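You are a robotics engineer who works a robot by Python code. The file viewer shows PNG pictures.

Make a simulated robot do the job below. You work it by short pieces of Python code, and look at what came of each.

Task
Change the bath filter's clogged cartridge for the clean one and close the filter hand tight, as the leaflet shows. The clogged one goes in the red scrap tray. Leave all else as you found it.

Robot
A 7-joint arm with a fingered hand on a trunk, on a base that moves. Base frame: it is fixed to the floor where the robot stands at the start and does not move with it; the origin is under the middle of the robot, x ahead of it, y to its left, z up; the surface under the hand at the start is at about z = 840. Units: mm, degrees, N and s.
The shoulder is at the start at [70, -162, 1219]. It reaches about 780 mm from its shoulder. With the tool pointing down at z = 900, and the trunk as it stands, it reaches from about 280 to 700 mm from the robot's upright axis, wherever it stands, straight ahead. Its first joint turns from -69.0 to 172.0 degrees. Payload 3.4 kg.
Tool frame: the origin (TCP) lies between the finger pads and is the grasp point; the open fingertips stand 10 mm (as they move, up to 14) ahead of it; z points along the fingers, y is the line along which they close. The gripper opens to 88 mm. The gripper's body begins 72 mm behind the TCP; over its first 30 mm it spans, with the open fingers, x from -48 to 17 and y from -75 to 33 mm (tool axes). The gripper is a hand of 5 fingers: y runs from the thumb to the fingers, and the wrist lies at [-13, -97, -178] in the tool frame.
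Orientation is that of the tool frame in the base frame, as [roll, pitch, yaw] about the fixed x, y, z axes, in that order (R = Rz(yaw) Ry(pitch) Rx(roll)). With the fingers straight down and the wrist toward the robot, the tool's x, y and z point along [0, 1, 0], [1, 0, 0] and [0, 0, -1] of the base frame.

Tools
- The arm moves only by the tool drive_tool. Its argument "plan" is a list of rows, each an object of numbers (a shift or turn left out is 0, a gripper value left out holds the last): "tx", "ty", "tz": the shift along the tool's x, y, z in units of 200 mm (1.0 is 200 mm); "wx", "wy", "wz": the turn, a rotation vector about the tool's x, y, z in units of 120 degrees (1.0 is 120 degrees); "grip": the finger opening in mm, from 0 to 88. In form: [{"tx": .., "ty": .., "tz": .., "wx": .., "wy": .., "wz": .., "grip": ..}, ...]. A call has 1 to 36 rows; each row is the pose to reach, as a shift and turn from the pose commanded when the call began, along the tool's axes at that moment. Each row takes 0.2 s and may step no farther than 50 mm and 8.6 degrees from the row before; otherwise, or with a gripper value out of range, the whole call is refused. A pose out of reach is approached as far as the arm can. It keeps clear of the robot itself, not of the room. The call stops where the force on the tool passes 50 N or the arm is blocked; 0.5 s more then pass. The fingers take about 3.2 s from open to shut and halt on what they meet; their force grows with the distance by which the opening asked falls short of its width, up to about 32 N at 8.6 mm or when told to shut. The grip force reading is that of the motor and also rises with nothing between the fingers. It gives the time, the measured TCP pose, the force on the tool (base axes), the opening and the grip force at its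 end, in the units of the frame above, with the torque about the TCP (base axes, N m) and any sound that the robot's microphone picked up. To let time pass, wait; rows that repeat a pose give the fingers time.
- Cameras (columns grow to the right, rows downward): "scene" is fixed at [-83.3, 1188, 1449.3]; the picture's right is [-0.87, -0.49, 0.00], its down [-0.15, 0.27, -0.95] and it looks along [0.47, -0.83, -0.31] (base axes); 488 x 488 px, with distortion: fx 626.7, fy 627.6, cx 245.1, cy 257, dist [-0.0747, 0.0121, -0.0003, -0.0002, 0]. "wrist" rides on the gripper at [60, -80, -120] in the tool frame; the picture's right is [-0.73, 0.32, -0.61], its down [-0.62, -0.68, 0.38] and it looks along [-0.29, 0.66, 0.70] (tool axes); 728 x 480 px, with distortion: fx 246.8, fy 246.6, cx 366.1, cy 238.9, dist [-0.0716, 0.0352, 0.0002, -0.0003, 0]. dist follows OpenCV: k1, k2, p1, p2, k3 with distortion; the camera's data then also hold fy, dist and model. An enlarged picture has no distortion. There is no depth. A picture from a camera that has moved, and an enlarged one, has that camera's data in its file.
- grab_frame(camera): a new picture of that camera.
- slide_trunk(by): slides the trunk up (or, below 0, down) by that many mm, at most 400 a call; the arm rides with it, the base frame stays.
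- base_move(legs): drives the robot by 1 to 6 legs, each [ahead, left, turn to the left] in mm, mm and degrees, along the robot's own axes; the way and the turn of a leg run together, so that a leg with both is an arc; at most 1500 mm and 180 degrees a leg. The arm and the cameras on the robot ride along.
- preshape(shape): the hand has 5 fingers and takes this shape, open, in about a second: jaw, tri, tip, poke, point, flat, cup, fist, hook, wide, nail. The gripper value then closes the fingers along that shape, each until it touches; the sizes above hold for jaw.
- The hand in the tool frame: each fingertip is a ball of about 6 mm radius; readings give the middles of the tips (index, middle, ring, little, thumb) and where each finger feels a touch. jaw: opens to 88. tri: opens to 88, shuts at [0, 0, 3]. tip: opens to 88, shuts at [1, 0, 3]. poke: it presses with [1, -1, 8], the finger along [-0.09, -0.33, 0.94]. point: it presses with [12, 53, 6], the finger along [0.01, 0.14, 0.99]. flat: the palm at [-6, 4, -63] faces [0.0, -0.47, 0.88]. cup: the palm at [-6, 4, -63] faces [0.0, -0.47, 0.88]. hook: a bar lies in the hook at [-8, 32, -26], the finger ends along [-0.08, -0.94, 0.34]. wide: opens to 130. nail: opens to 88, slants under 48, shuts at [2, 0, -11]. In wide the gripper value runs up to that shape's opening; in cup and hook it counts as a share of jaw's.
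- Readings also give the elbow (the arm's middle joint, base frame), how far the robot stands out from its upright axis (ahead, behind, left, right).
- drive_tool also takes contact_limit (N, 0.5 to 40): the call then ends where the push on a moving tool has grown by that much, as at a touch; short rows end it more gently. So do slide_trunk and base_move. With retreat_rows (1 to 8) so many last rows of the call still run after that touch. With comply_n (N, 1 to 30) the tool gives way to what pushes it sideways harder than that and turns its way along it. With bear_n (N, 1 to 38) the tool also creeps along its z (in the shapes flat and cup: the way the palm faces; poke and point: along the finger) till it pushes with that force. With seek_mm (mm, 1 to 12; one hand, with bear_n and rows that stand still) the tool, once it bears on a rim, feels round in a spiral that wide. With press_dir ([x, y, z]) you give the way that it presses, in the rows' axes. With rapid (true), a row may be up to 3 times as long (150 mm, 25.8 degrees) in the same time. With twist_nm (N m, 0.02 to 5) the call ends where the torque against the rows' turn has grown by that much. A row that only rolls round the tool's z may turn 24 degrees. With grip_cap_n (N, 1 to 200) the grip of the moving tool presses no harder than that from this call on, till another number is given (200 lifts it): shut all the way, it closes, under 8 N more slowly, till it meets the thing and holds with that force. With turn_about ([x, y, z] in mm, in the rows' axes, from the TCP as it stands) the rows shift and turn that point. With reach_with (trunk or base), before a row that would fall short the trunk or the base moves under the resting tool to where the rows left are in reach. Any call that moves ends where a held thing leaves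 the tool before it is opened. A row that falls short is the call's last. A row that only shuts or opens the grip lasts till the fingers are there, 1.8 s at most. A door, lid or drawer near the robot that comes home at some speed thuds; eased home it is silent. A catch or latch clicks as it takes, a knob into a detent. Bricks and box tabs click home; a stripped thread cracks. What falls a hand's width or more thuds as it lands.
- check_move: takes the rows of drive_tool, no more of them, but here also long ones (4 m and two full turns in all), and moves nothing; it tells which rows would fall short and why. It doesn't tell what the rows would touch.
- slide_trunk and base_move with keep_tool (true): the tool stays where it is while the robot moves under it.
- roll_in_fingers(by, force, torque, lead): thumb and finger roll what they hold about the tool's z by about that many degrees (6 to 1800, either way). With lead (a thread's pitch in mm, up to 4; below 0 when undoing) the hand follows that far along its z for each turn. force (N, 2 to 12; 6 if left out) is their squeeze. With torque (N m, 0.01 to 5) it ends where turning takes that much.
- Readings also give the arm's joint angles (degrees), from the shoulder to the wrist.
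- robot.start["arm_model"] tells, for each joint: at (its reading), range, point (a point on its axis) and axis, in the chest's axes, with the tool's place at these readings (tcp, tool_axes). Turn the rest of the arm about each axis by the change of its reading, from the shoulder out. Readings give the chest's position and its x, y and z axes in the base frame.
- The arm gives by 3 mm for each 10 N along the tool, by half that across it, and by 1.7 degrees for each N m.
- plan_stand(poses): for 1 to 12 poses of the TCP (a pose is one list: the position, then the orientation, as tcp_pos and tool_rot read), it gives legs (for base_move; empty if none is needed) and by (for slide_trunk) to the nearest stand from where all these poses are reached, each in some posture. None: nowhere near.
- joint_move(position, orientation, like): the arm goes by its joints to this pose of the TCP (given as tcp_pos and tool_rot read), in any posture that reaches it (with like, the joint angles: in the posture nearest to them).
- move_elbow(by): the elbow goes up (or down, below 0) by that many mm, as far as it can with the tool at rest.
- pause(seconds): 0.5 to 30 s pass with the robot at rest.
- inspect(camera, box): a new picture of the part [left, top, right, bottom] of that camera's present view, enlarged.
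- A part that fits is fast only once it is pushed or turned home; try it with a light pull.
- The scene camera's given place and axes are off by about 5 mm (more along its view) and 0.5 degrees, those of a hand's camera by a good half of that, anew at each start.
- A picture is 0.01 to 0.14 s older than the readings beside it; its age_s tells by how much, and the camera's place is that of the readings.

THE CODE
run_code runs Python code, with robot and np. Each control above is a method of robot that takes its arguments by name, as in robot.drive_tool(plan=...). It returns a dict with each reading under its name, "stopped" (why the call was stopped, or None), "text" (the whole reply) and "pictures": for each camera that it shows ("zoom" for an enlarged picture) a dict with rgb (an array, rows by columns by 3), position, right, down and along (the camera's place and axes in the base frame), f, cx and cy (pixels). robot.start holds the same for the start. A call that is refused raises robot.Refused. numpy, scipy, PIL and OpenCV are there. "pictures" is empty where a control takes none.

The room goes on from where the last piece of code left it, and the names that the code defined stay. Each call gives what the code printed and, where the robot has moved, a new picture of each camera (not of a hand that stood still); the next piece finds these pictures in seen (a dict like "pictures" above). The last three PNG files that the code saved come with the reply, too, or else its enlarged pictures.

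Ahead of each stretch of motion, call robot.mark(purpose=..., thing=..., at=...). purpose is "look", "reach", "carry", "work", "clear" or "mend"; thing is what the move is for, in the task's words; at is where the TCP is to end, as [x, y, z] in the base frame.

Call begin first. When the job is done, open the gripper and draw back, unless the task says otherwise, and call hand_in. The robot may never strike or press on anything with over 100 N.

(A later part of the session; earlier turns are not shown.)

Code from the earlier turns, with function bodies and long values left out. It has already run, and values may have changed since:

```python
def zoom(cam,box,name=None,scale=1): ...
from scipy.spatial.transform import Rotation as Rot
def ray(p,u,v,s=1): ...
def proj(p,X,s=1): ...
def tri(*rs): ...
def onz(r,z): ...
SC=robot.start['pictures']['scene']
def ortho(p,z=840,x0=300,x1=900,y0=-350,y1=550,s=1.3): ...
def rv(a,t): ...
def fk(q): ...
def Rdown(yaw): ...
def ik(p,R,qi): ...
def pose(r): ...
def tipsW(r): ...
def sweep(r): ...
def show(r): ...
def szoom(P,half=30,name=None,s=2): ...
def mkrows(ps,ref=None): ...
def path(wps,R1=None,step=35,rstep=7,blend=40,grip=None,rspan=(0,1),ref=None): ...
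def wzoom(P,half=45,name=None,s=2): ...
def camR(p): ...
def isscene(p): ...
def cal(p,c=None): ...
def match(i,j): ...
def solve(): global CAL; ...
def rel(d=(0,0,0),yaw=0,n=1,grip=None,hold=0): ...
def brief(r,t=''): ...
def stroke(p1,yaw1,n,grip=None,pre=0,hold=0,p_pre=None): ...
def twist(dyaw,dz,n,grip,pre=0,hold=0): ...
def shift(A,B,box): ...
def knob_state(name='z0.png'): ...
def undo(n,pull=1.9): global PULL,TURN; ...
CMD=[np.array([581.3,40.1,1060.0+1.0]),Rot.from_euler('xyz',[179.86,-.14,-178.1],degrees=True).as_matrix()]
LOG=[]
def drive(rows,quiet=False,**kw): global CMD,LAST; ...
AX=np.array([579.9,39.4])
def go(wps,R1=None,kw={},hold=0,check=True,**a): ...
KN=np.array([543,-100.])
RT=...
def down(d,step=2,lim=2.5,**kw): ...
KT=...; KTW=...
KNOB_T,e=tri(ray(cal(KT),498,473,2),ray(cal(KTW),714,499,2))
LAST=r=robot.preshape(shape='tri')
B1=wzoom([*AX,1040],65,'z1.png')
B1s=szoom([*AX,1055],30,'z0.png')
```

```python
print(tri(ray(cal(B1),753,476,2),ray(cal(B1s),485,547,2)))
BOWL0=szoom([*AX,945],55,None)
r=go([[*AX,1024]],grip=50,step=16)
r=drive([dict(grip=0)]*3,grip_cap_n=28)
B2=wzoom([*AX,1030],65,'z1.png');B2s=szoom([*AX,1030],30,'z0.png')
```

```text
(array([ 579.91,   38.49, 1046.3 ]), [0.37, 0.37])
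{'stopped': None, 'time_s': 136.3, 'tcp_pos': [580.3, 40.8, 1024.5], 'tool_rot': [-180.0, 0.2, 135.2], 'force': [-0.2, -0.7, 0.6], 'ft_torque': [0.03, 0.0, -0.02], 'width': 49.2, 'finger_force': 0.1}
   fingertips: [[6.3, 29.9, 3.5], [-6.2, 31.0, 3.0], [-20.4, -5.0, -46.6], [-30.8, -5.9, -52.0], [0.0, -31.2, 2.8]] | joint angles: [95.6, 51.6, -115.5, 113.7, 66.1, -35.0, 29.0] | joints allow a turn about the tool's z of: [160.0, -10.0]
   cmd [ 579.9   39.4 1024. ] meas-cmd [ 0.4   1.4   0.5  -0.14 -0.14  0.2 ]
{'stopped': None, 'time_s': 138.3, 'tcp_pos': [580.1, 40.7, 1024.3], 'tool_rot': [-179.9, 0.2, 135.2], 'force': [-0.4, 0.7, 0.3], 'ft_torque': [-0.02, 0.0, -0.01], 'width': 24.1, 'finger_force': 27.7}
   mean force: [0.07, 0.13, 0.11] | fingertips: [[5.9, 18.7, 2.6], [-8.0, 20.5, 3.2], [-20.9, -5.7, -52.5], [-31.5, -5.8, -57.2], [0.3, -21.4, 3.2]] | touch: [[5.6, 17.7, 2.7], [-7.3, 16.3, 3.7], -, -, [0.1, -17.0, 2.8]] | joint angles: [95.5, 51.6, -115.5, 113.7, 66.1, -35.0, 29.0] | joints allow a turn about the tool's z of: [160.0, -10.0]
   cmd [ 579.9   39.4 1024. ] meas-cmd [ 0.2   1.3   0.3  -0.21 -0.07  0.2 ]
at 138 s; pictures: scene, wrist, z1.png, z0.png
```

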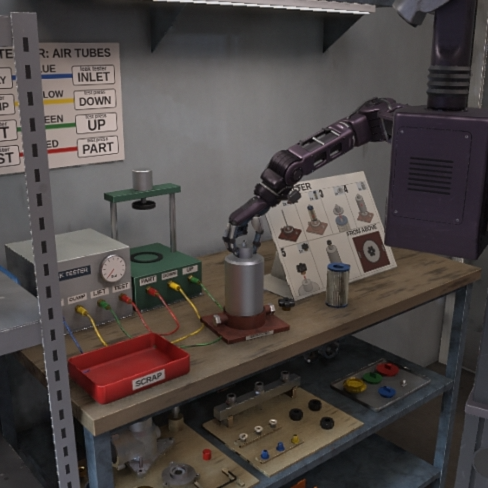

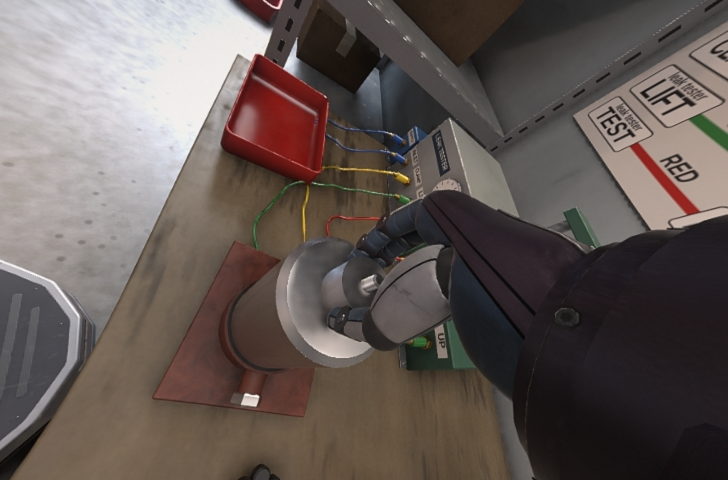

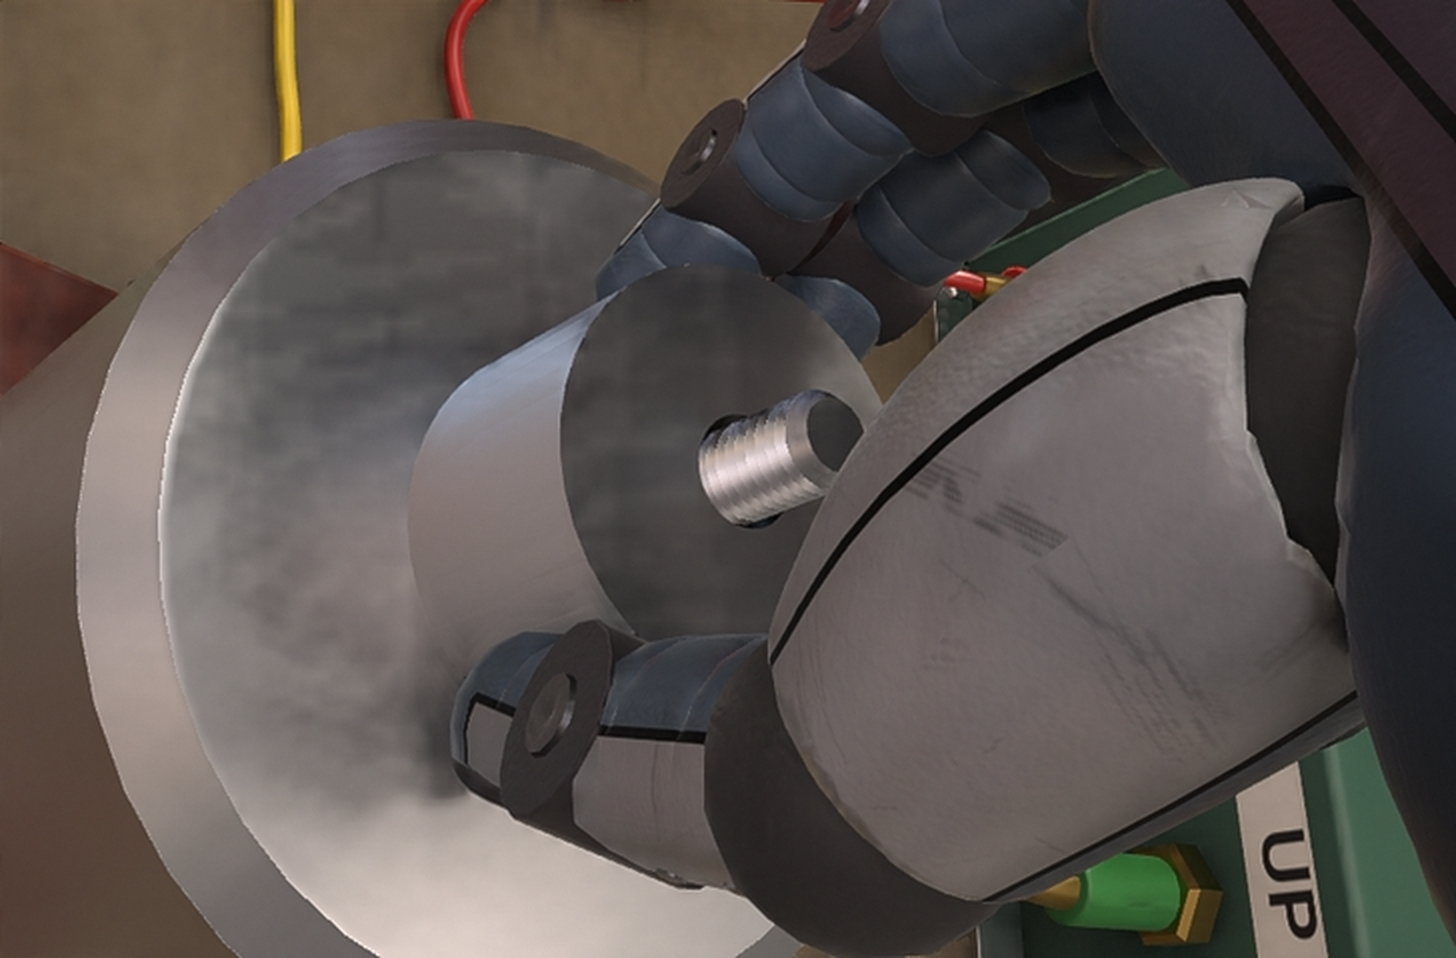

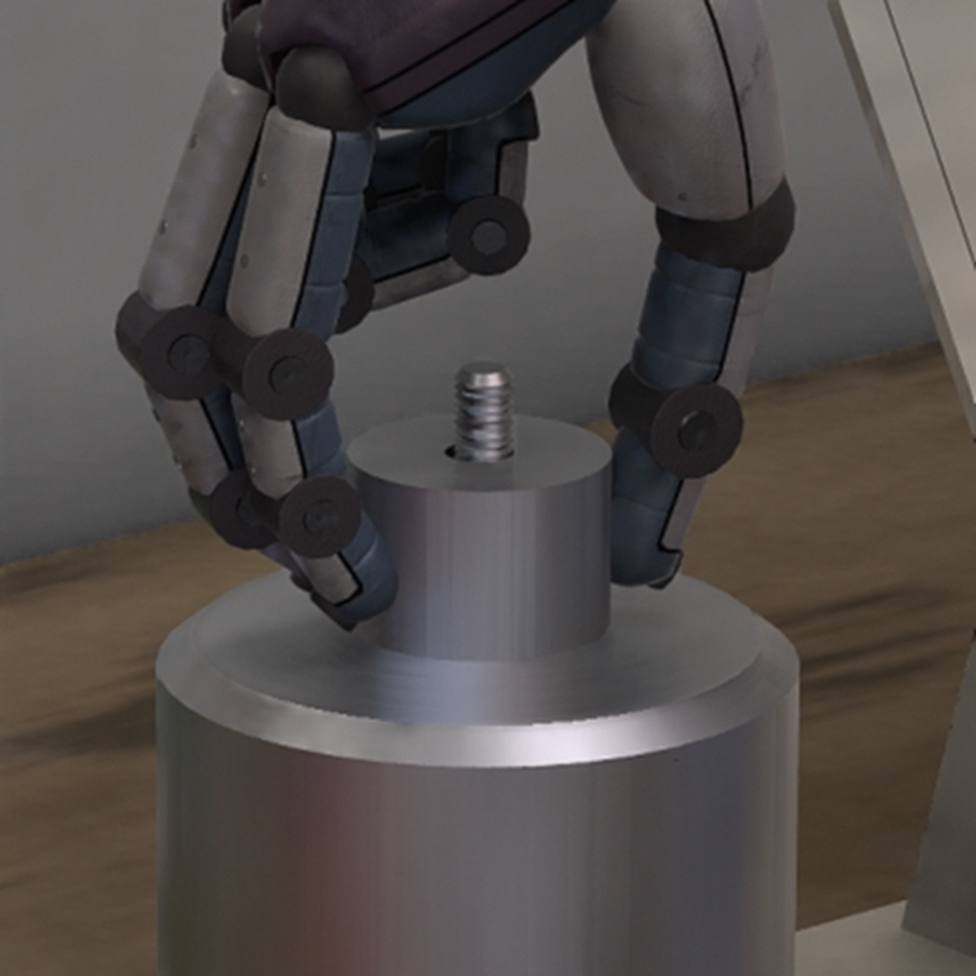

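```python
BW=np.array([462,-84.])
robot.mark(purpose='carry',thing='filter bowl',at=[*BW,985])
r=go([[*AX,1064]],step=8,kw=dict(contact_limit=18),hold=1)
B3=wzoom([*AX,1020],100,'z1.png');B3s=szoom([*AX,975],60,'z0.png')
```

```text
{'stopped': None, 'time_s': 140.6, 'tcp_pos': [580.8, 40.9, 1063.7], 'tool_rot': [179.9, 0.2, 135.1], 'force': [0.3, -0.6, -3.3], 'ft_torque': [-0.01, -0.05, -0.01], 'width': 23.6, 'finger_force': 28.2}
   fingertips: [[5.9, 18.7, 2.6], [-8.0, 20.5, 3.2], [-20.5, -3.4, -55.1], [-30.6, -4.0, -59.5], [0.3, -21.4, 3.2]] | touch: [[4.8, 16.4, 2.8], [-6.3, 17.0, 2.9], -, -, [0.1, -17.8, 3.6]] | joint angles: [101.0, 52.4, -114.6, 115.5, 72.8, -38.3, 26.3] | joints allow a turn about the tool's z of: [150.0, -100.0]
   cmd [ 579.9   39.4 1064. ] meas-cmd [ 0.9   1.5  -0.3  -0.07 -0.21  0.1 ]
at 141 s; pictures: scene, wrist, z1.png, z0.png
```

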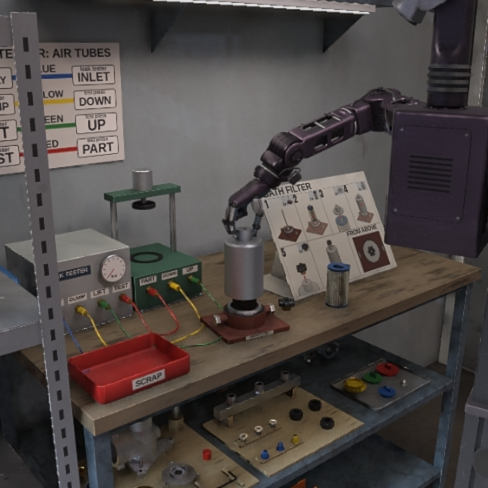

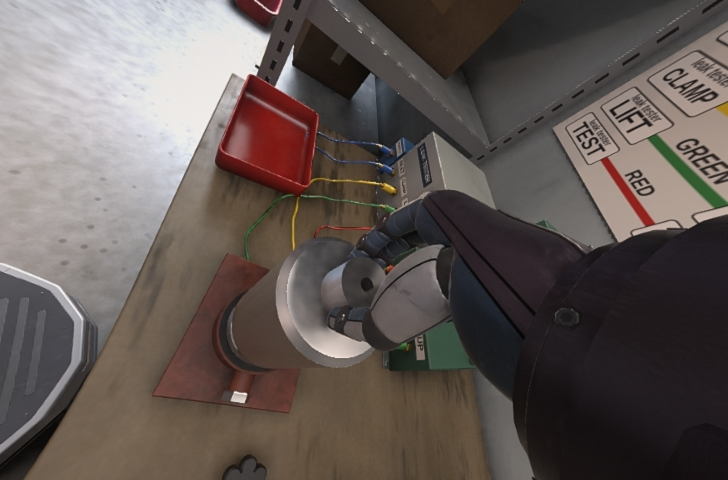

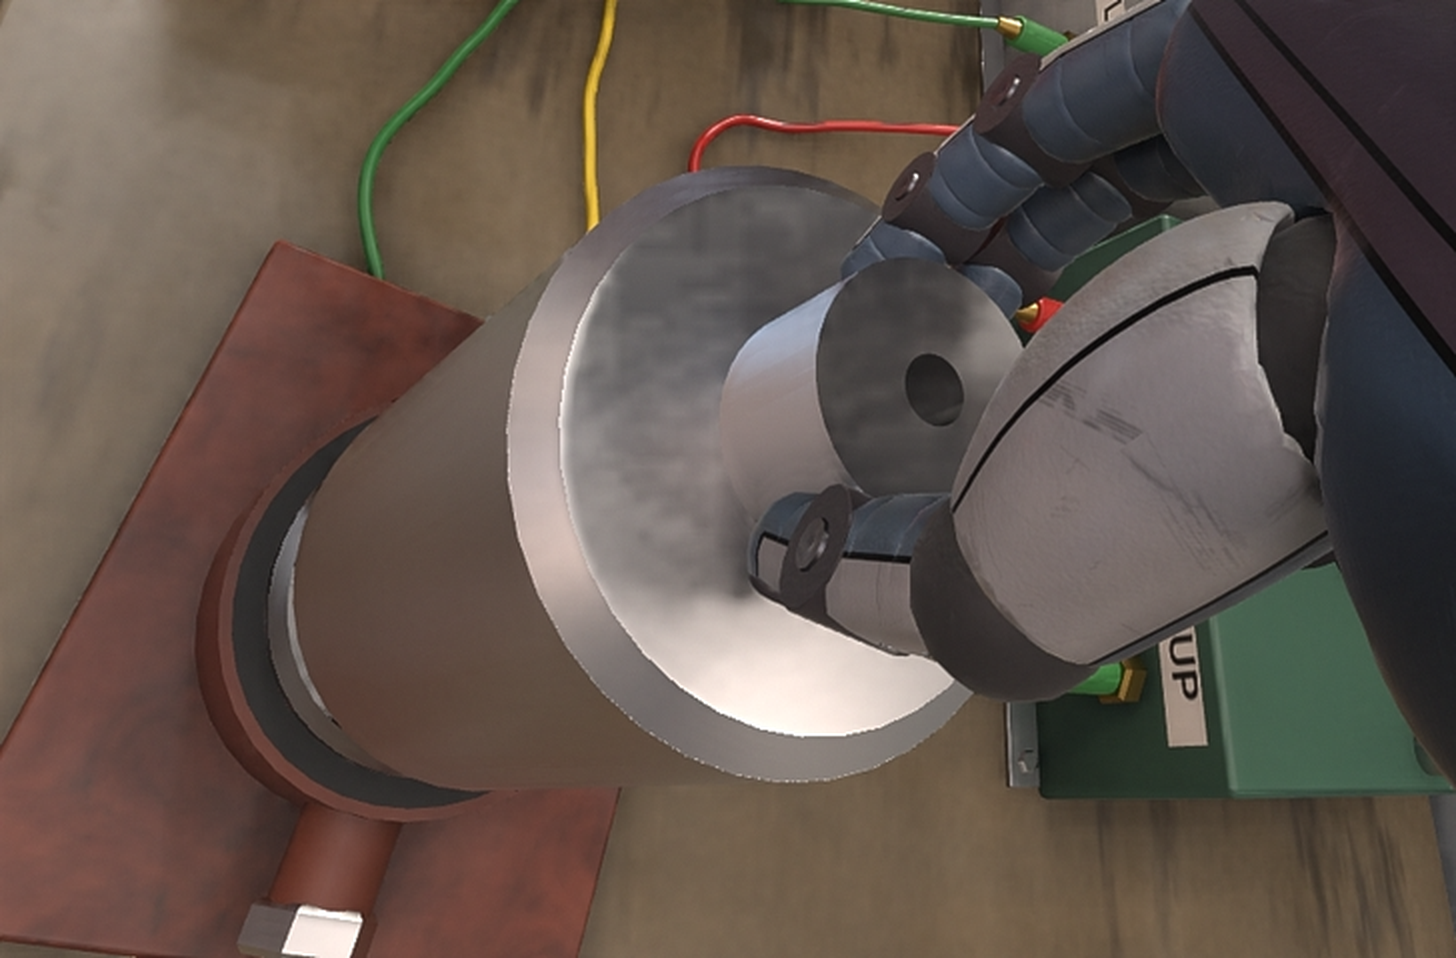

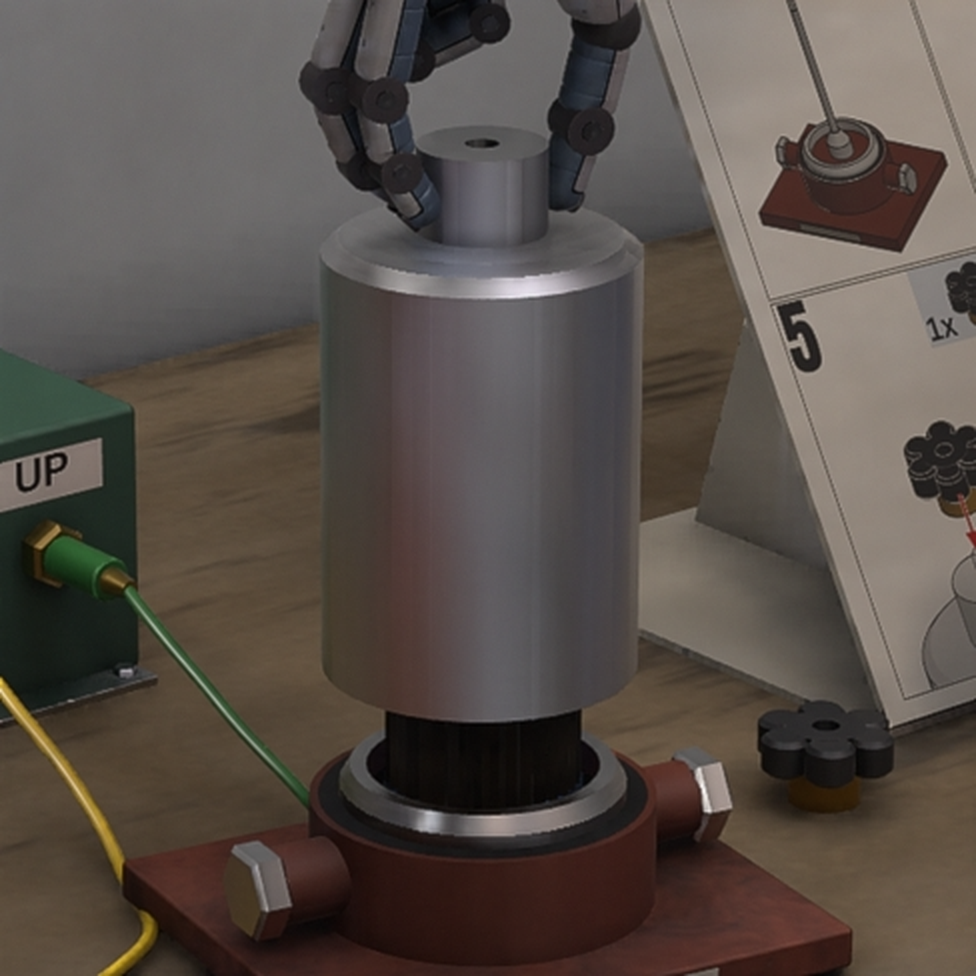

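```python
def onaxis(p,u,v,s=2,xy=None):
    xy=AX if xy is None else xy
    return tri(ray(cal(p),u,v,s),(np.array([*xy,0.]),np.array([0,0,1.])))
tocam=(SC['position'][:2]-AX);tocam/=np.linalg.norm(tocam)
zb=onaxis(B3s,480,722,2,AX+44*tocam);print(zb)
L=1063.5-zb[0][2];print('bottom below tcp',L)
ZH=1047+L+30
r=go([[*AX,ZH],[*BW,ZH],[*BW,840+L+12]],blend=[18,40],step=32)
szoom([*BW,910],60,'z0.png');IN1=szoom([*AX,965],50,'z1.png')
```

```text
(array([558.2 ,  77.68, 924.22]), [0.35, 0.35])
bottom below tcp 139.28271627324273
{'stopped': None, 'time_s': 144.7, 'tcp_pos': [462.7, -82.6, 992.1], 'tool_rot': [180.0, 0.1, 135.2], 'force': [-0.7, -0.2, -3.9], 'ft_torque': [0.01, -0.01, -0.02], 'width': 23.6, 'finger_force': 28.5}
   fingertips: [[5.9, 18.7, 2.6], [-8.0, 20.5, 3.2], [-20.5, -3.4, -55.1], [-30.6, -4.0, -59.5], [-0.7, -21.6, 1.5]] | touch: [[4.1, 17.2, 2.8], [-7.2, 16.1, 3.4], -, -, [0.0, -18.1, 1.8]] | joint angles: [91.8, 84.8, -120.6, 129.1, 67.4, -31.1, 5.2] | joints allow a turn about the tool's z of: [0.0, 0.0]
   cmd [462.   -84.   991.28] meas-cmd [ 0.7   1.4   0.82 -0.07 -0.07  0.2 ]
at 145 s; pictures: scene, wrist, z0.png, z1.png
```

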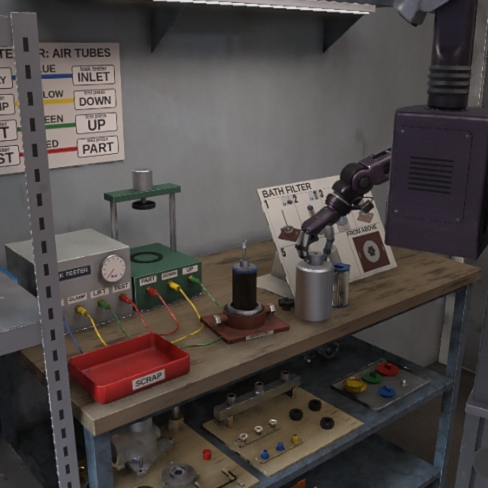

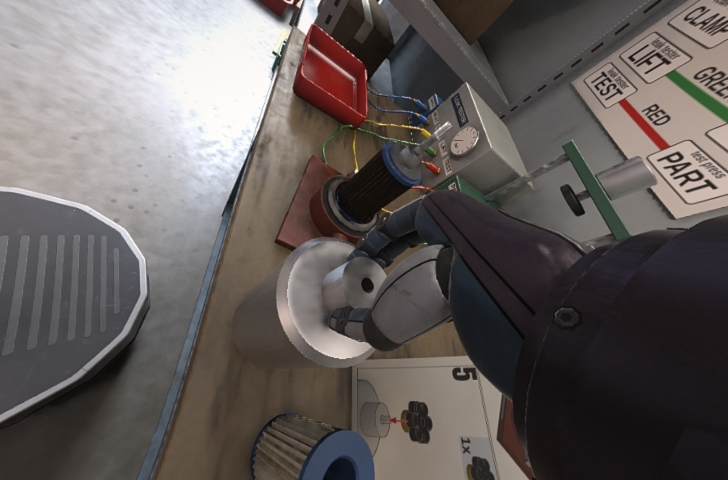

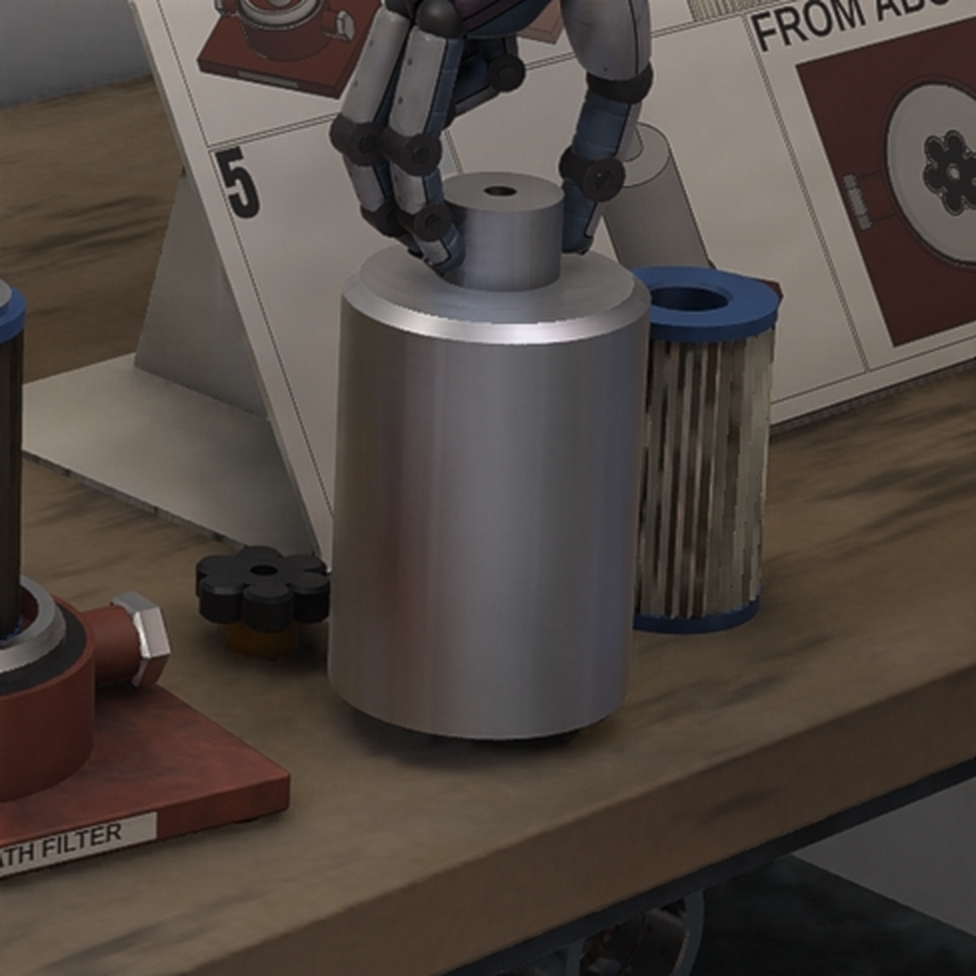

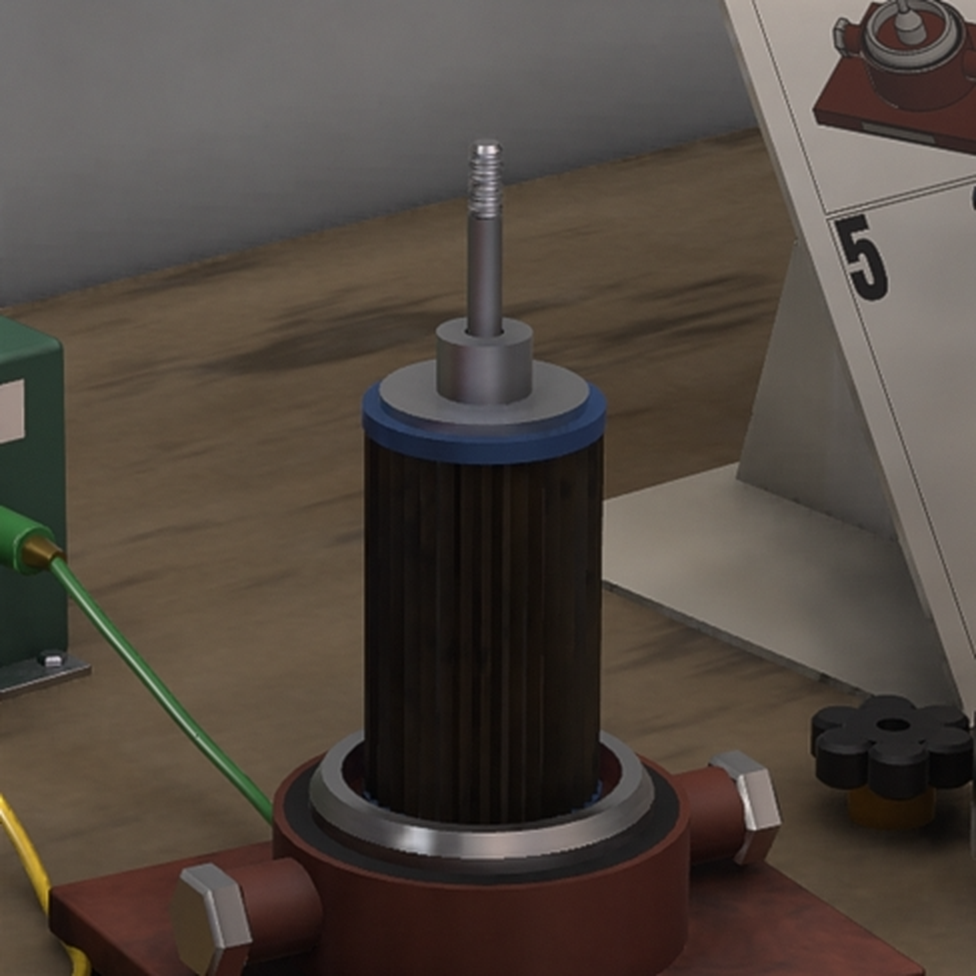

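```python
CMD[0]=CMD[0]+[.5,1.0,.8]
def drive(rows,quiet=False,**kw):
    global LAST,CMD
    LAST=robot.drive_tool(plan=rows,**kw)
    p,R=CMD;pm,Rm=pose(LAST)
    def at(w): return [p+R@np.array([w.get(k,0) for k in ('tx','ty','tz')])*200,R@Rot.from_rotvec(np.radians(np.array([w.get(k,0) for k in ('wx','wy','wz')])*120)).as_matrix()]
    e=at(rows[-1])
    if LAST['stopped'] or 'bear_n' in kw or 'comply_n' in kw:
        d=e[0]-p
        if LAST['stopped'] and "row's line" in LAST['stopped'] and np.linalg.norm(d[:2])<.1*abs(d[2]) and np.allclose(e[1],R,atol=.01):
            d/=np.linalg.norm(d);CMD=[p+d*((pm-p)@d),R]
        else: CMD=[pm,Rm]
    else:
        CMD=e;LOG.append(np.r_[pm-CMD[0],np.degrees(Rot.from_matrix(Rm@CMD[1].T).as_rotvec())])
    if not quiet: show(LAST);print('   cmd',CMD[0],'meas-cmd',pm-CMD[0])
    return LAST
for nm,uv in [('boss top',(484,331)),('disc top',(484,391)),('cart top',(484,403))]: print(nm,onaxis(IN1,*uv))
print('boss foot',onaxis(IN1,484,405,2,AX+11*tocam),'disc front',onaxis(IN1,484,424,2,AX+24*tocam),'cart front',onaxis(IN1,484,442,2,AX+28*tocam),onaxis(IN1,484,465,2,AX+28*tocam))
INW=wzoom([*AX,1010],50,'z1.png')
r=down(18,lim=3)
BOWL_DOWN=[CMD[0].copy(),CMD[1].copy()]
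if r['stopped'] and r['force'][2]>-1.8:
    robot.mark(purpose='clear',thing='filter bowl',at=[*BW,1060])
    r=drive([dict(grip=48)])
BT=szoom([*BW,910],60,'z0.png');BTW=wzoom([*BW,985],65,'z2.png')
```

```text
boss top (array([ 579.92,   39.41, 1002.02]), [0.02, 0.02])
disc top (array([579.87,  39.38, 987.52]), [0.04, 0.04])
cart top (array([579.86,  39.38, 984.61]), [0.05, 0.05])
boss foot (array([574.35,  48.9 , 988.01]), [0.06, 0.06]) disc front (array([567.83,  60.14, 988.06]), [0.08, 0.08]) cart front (array([565.81,  63.6 , 985.19]), [0.1, 0.1]) (array([565.8 ,  63.59, 979.69]), [0.12, 0.12])
{'stopped': "stopped in row 8: the force on the tool changed by as much as was asked; the commanded pose now lies on the row's line, as far along as the tool got", 'time_s': 146.9, 'tcp_pos': [462.3, -84.3, 979.1], 'tool_rot': [-179.9, 0.2, 135.2], 'force': [-0.9, -0.6, -2.8], 'ft_torque': [0.0, 0.01, -0.02], 'width': 23.6, 'finger_force': 28.1}
   fingertips: [[5.9, 18.7, 2.6], [-8.0, 20.5, 3.2], [-20.5, -3.4, -55.1], [-30.6, -4.0, -59.5], [-0.7, -21.6, 1.5]] | touch: [[4.9, 17.0, 3.1], [-6.9, 17.2, 3.0], -, -, [-1.0, -17.4, 2.3]] | joint angles: [89.7, 83.7, -121.2, 127.7, 64.9, -28.9, 6.5] | joints allow a turn about the tool's z of: [0.0, 0.0] | stopped in row 8: the force on the tool changed by as much as was asked; the commanded pose now lies on the row's line, as far along as the tool got
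   cmd [462.5 -83.  979.1] meas-cmd [-0.2 -1.3  0. ]
at 147 s; pictures: scene, wrist, z1.png, z0.png, z2.png
```

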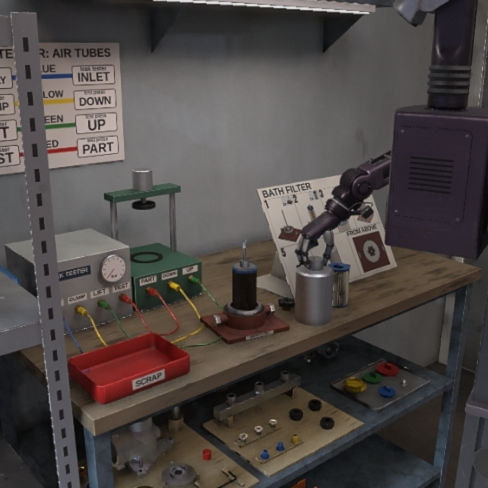

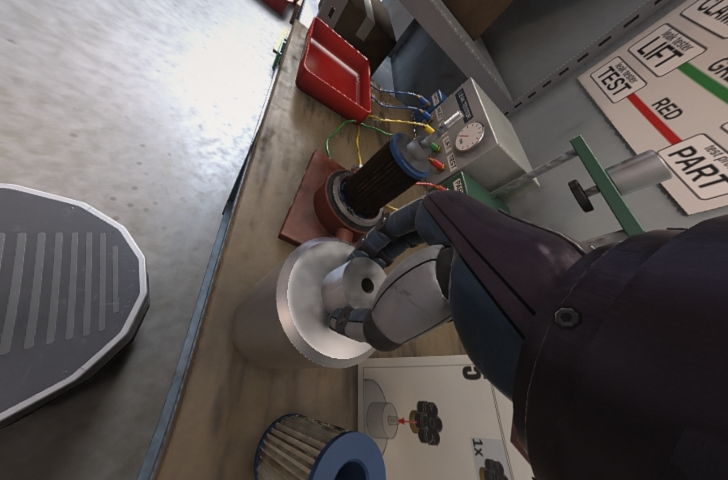

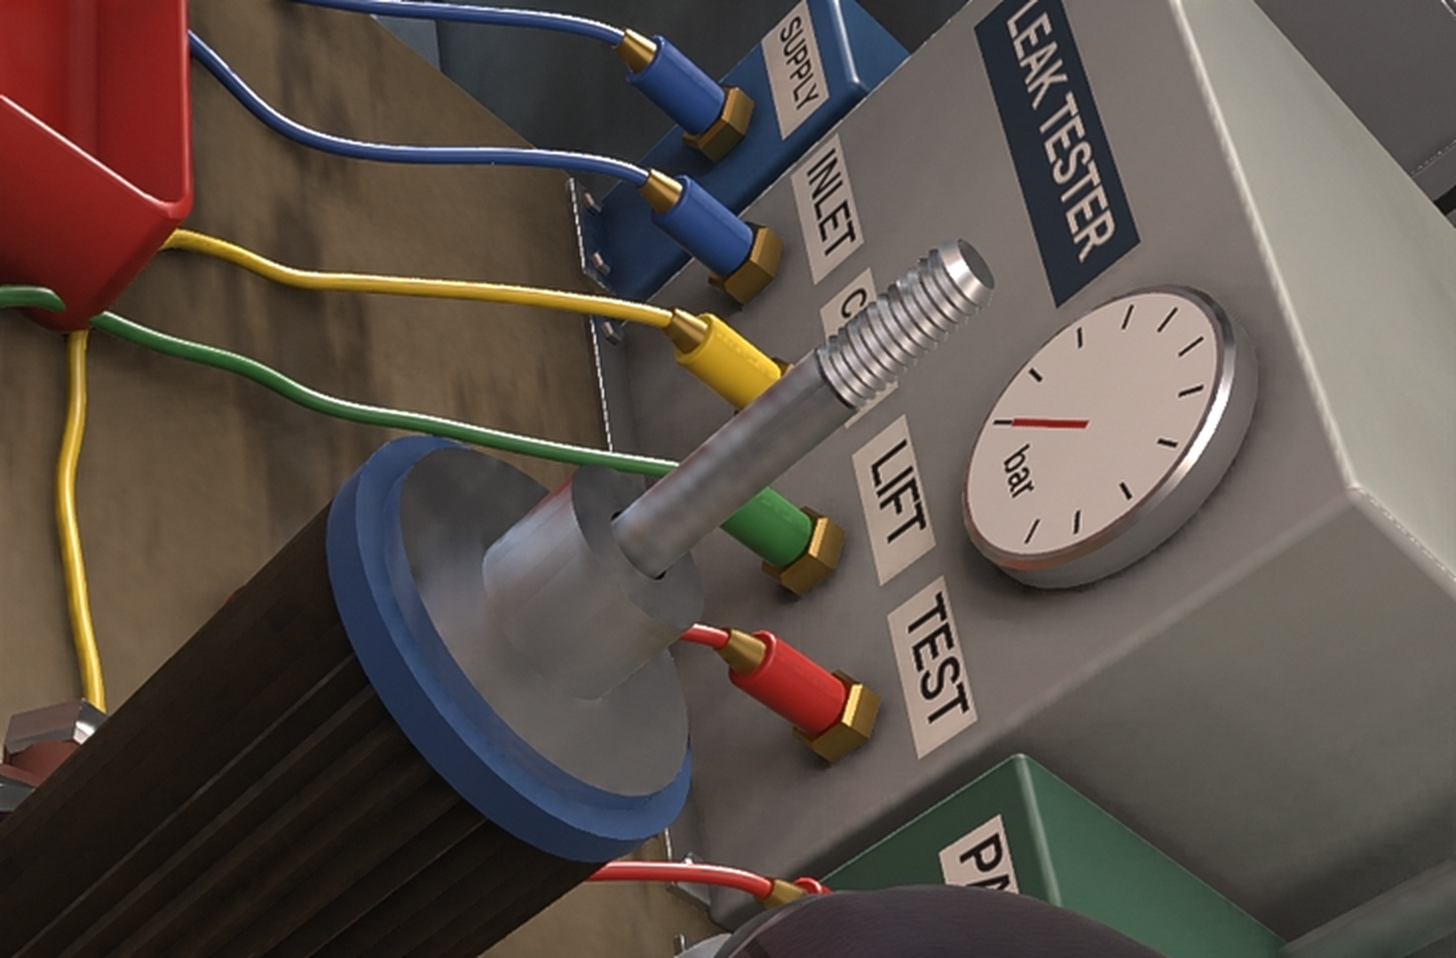

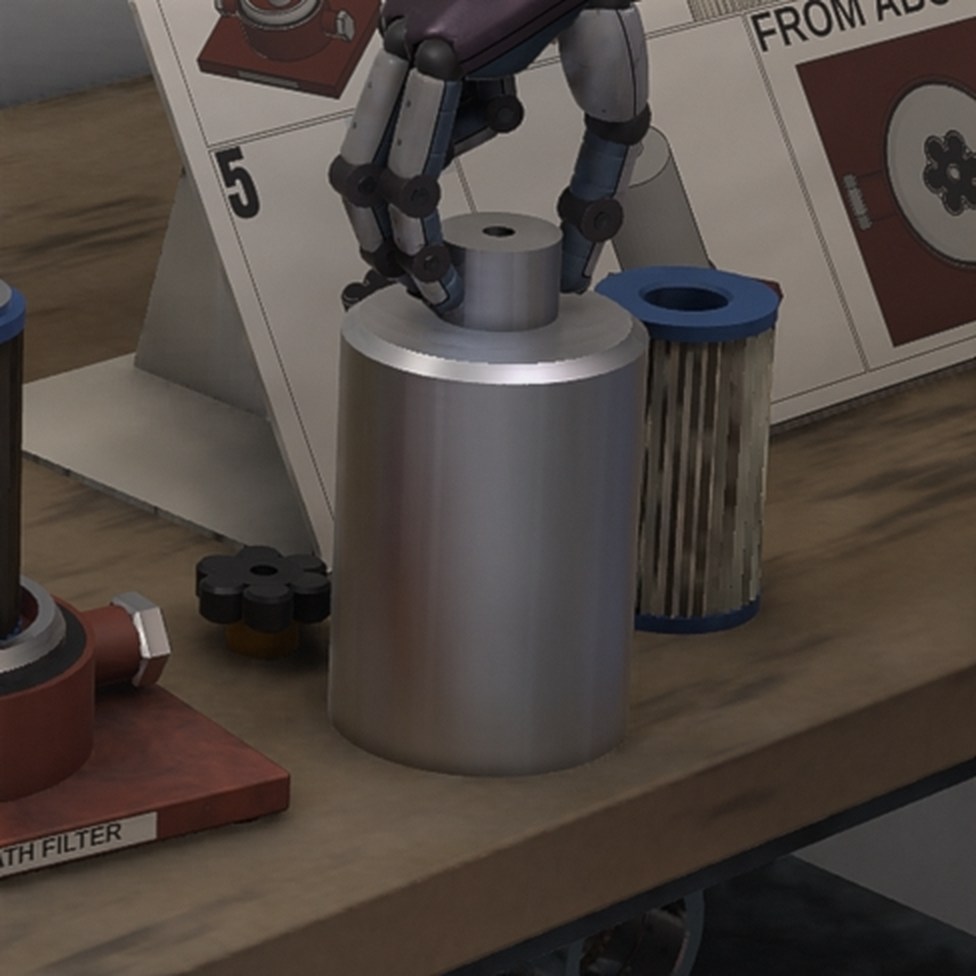

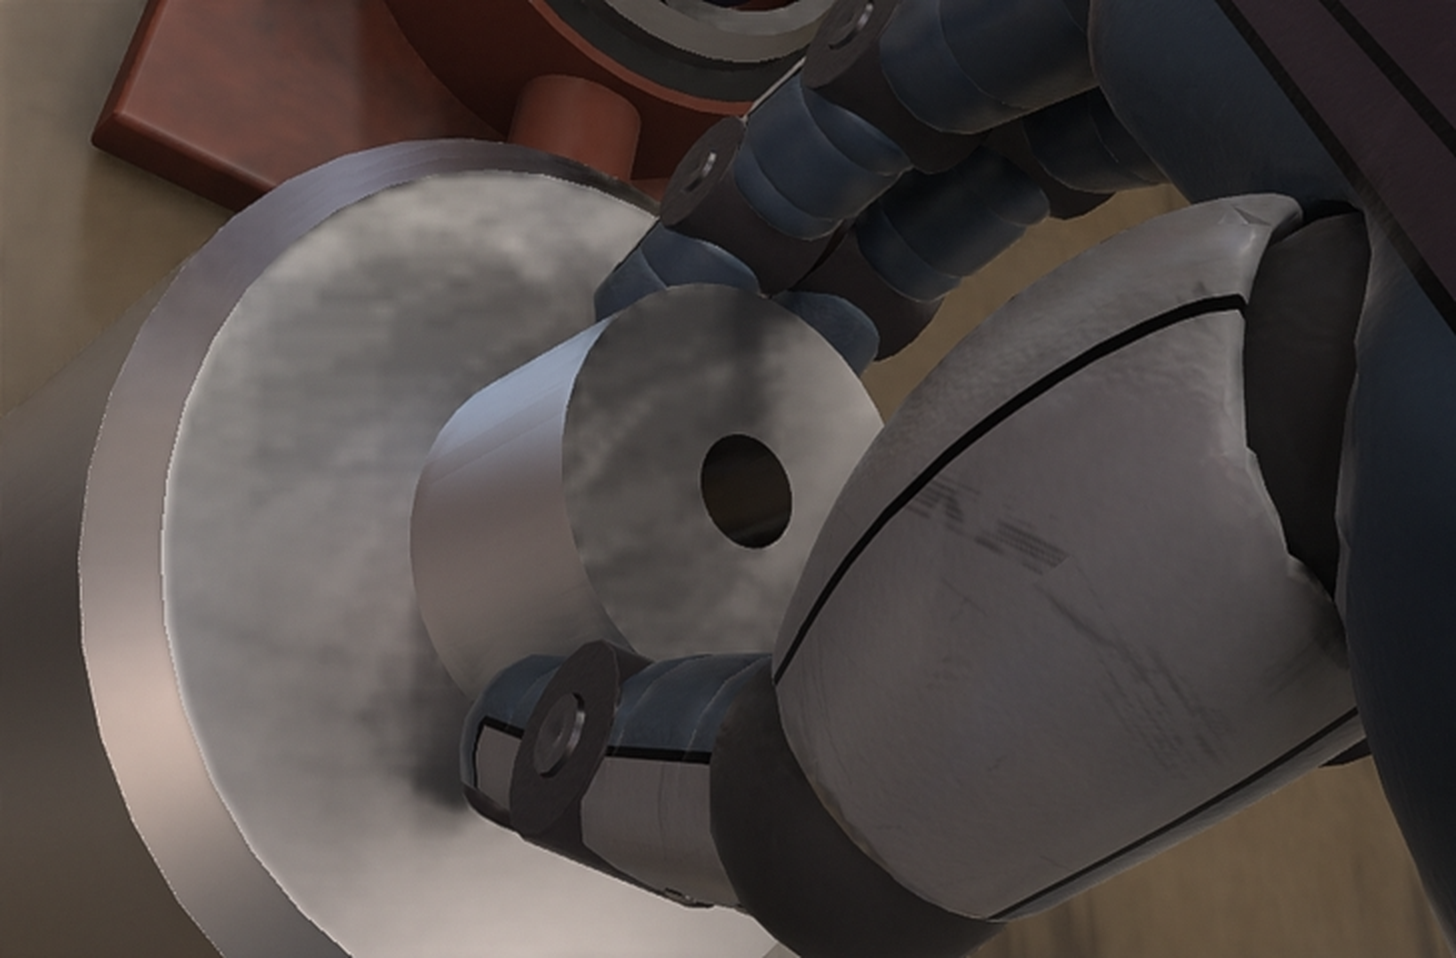

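```python
CMD[0]=CMD[0]+[-.1,-.6,0]
robot.mark(purpose='clear',thing='filter bowl',at=[*BW,1060])
r=drive([dict(tz=.5/200,grip=46)]*2)
BOWL_DOWN=[CMD[0].copy(),CMD[1].copy()]
BT=szoom([*BW,975],24,None);BTW=wzoom([*BW,985],65,'z2.png')
robot.mark(purpose='reach',thing='cap plate',at=[*AX,999.5])
if r['width']>42:
    r=go([[*BW,1082],[*AX,1082],[*AX,999.5]],Rdown(135),blend=[50,20],step=32)
    r=drive([dict(grip=0)]*2,grip_cap_n=12)
    C1=wzoom([*AX,1005],65,'z1.png');C1s=szoom([*AX,1015],30,'z0.png')
```

```text
{'stopped': None, 'time_s': 148.4, 'tcp_pos': [461.8, -83.2, 979.1], 'tool_rot': [-179.9, 0.2, 135.2], 'force': [0.1, -0.4, 0.0], 'ft_torque': [-0.02, 0.0, 0.03], 'width': 46.7, 'finger_force': 0.0}
   fingertips: [[6.7, 28.6, 3.4], [-7.5, 29.6, 4.3], [-20.3, -6.4, -46.7], [-30.9, -6.0, -54.1], [-0.1, -30.1, 2.8]] | joint angles: [89.5, 83.6, -121.2, 127.7, 64.5, -28.7, 6.8] | joints allow a turn about the tool's z of: [0.0, 0.0]
   cmd [462.4 -83.6 978.6] meas-cmd [-0.6  0.4  0.5]
{'stopped': None, 'time_s': 152.1, 'tcp_pos': [579.4, 39.0, 998.8], 'tool_rot': [-179.9, 0.2, 135.2], 'force': [1.2, 0.6, 0.3], 'ft_torque': [0.04, 0.01, -0.03], 'width': 46.6, 'finger_force': 0.1}
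   fingertips: [[6.7, 28.6, 3.4], [-7.5, 29.6, 4.3], [-20.3, -6.4, -46.7], [-30.6, -6.3, -51.4], [-0.1, -30.1, 2.8]] | joint angles: [87.7, 51.7, -110.7, 111.9, 61.8, -35.5, 28.5] | joints allow a turn about the tool's z of: [160.0, -10.0]
   cmd [579.9  39.4 999.5] meas-cmd [-0.5 -0.4 -0.7]
{'stopped': None, 'time_s': 154.2, 'tcp_pos': [579.5, 40.5, 999.9], 'tool_rot': [-179.9, 0.2, 135.2], 'force': [-0.1, 1.0, -0.7], 'ft_torque': [0.05, 0.02, 0.0], 'width': 13.6, 'finger_force': 10.0}
   mean force: [0.41, 0.61, 0.12] | fingertips: [[8.0, 10.4, 3.2], [-7.6, 11.8, 2.6], [-20.7, -5.7, -52.3], [-31.0, -6.3, -56.0], [0.1, -15.2, 1.7]] | touch: [[5.3, 8.1, 3.9], [-6.4, 8.6, 3.0], -, -, [0.1, -11.1, 2.2]] | joint angles: [87.8, 51.8, -110.6, 112.0, 61.9, -35.5, 28.4] | joints allow a turn about the tool's z of: [160.0, -10.0]
   cmd [579.9  39.4 999.5] meas-cmd [-0.4  1.1  0.4]
at 154 s; pictures: scene, wrist, z2.png, z1.png, z0.png
```

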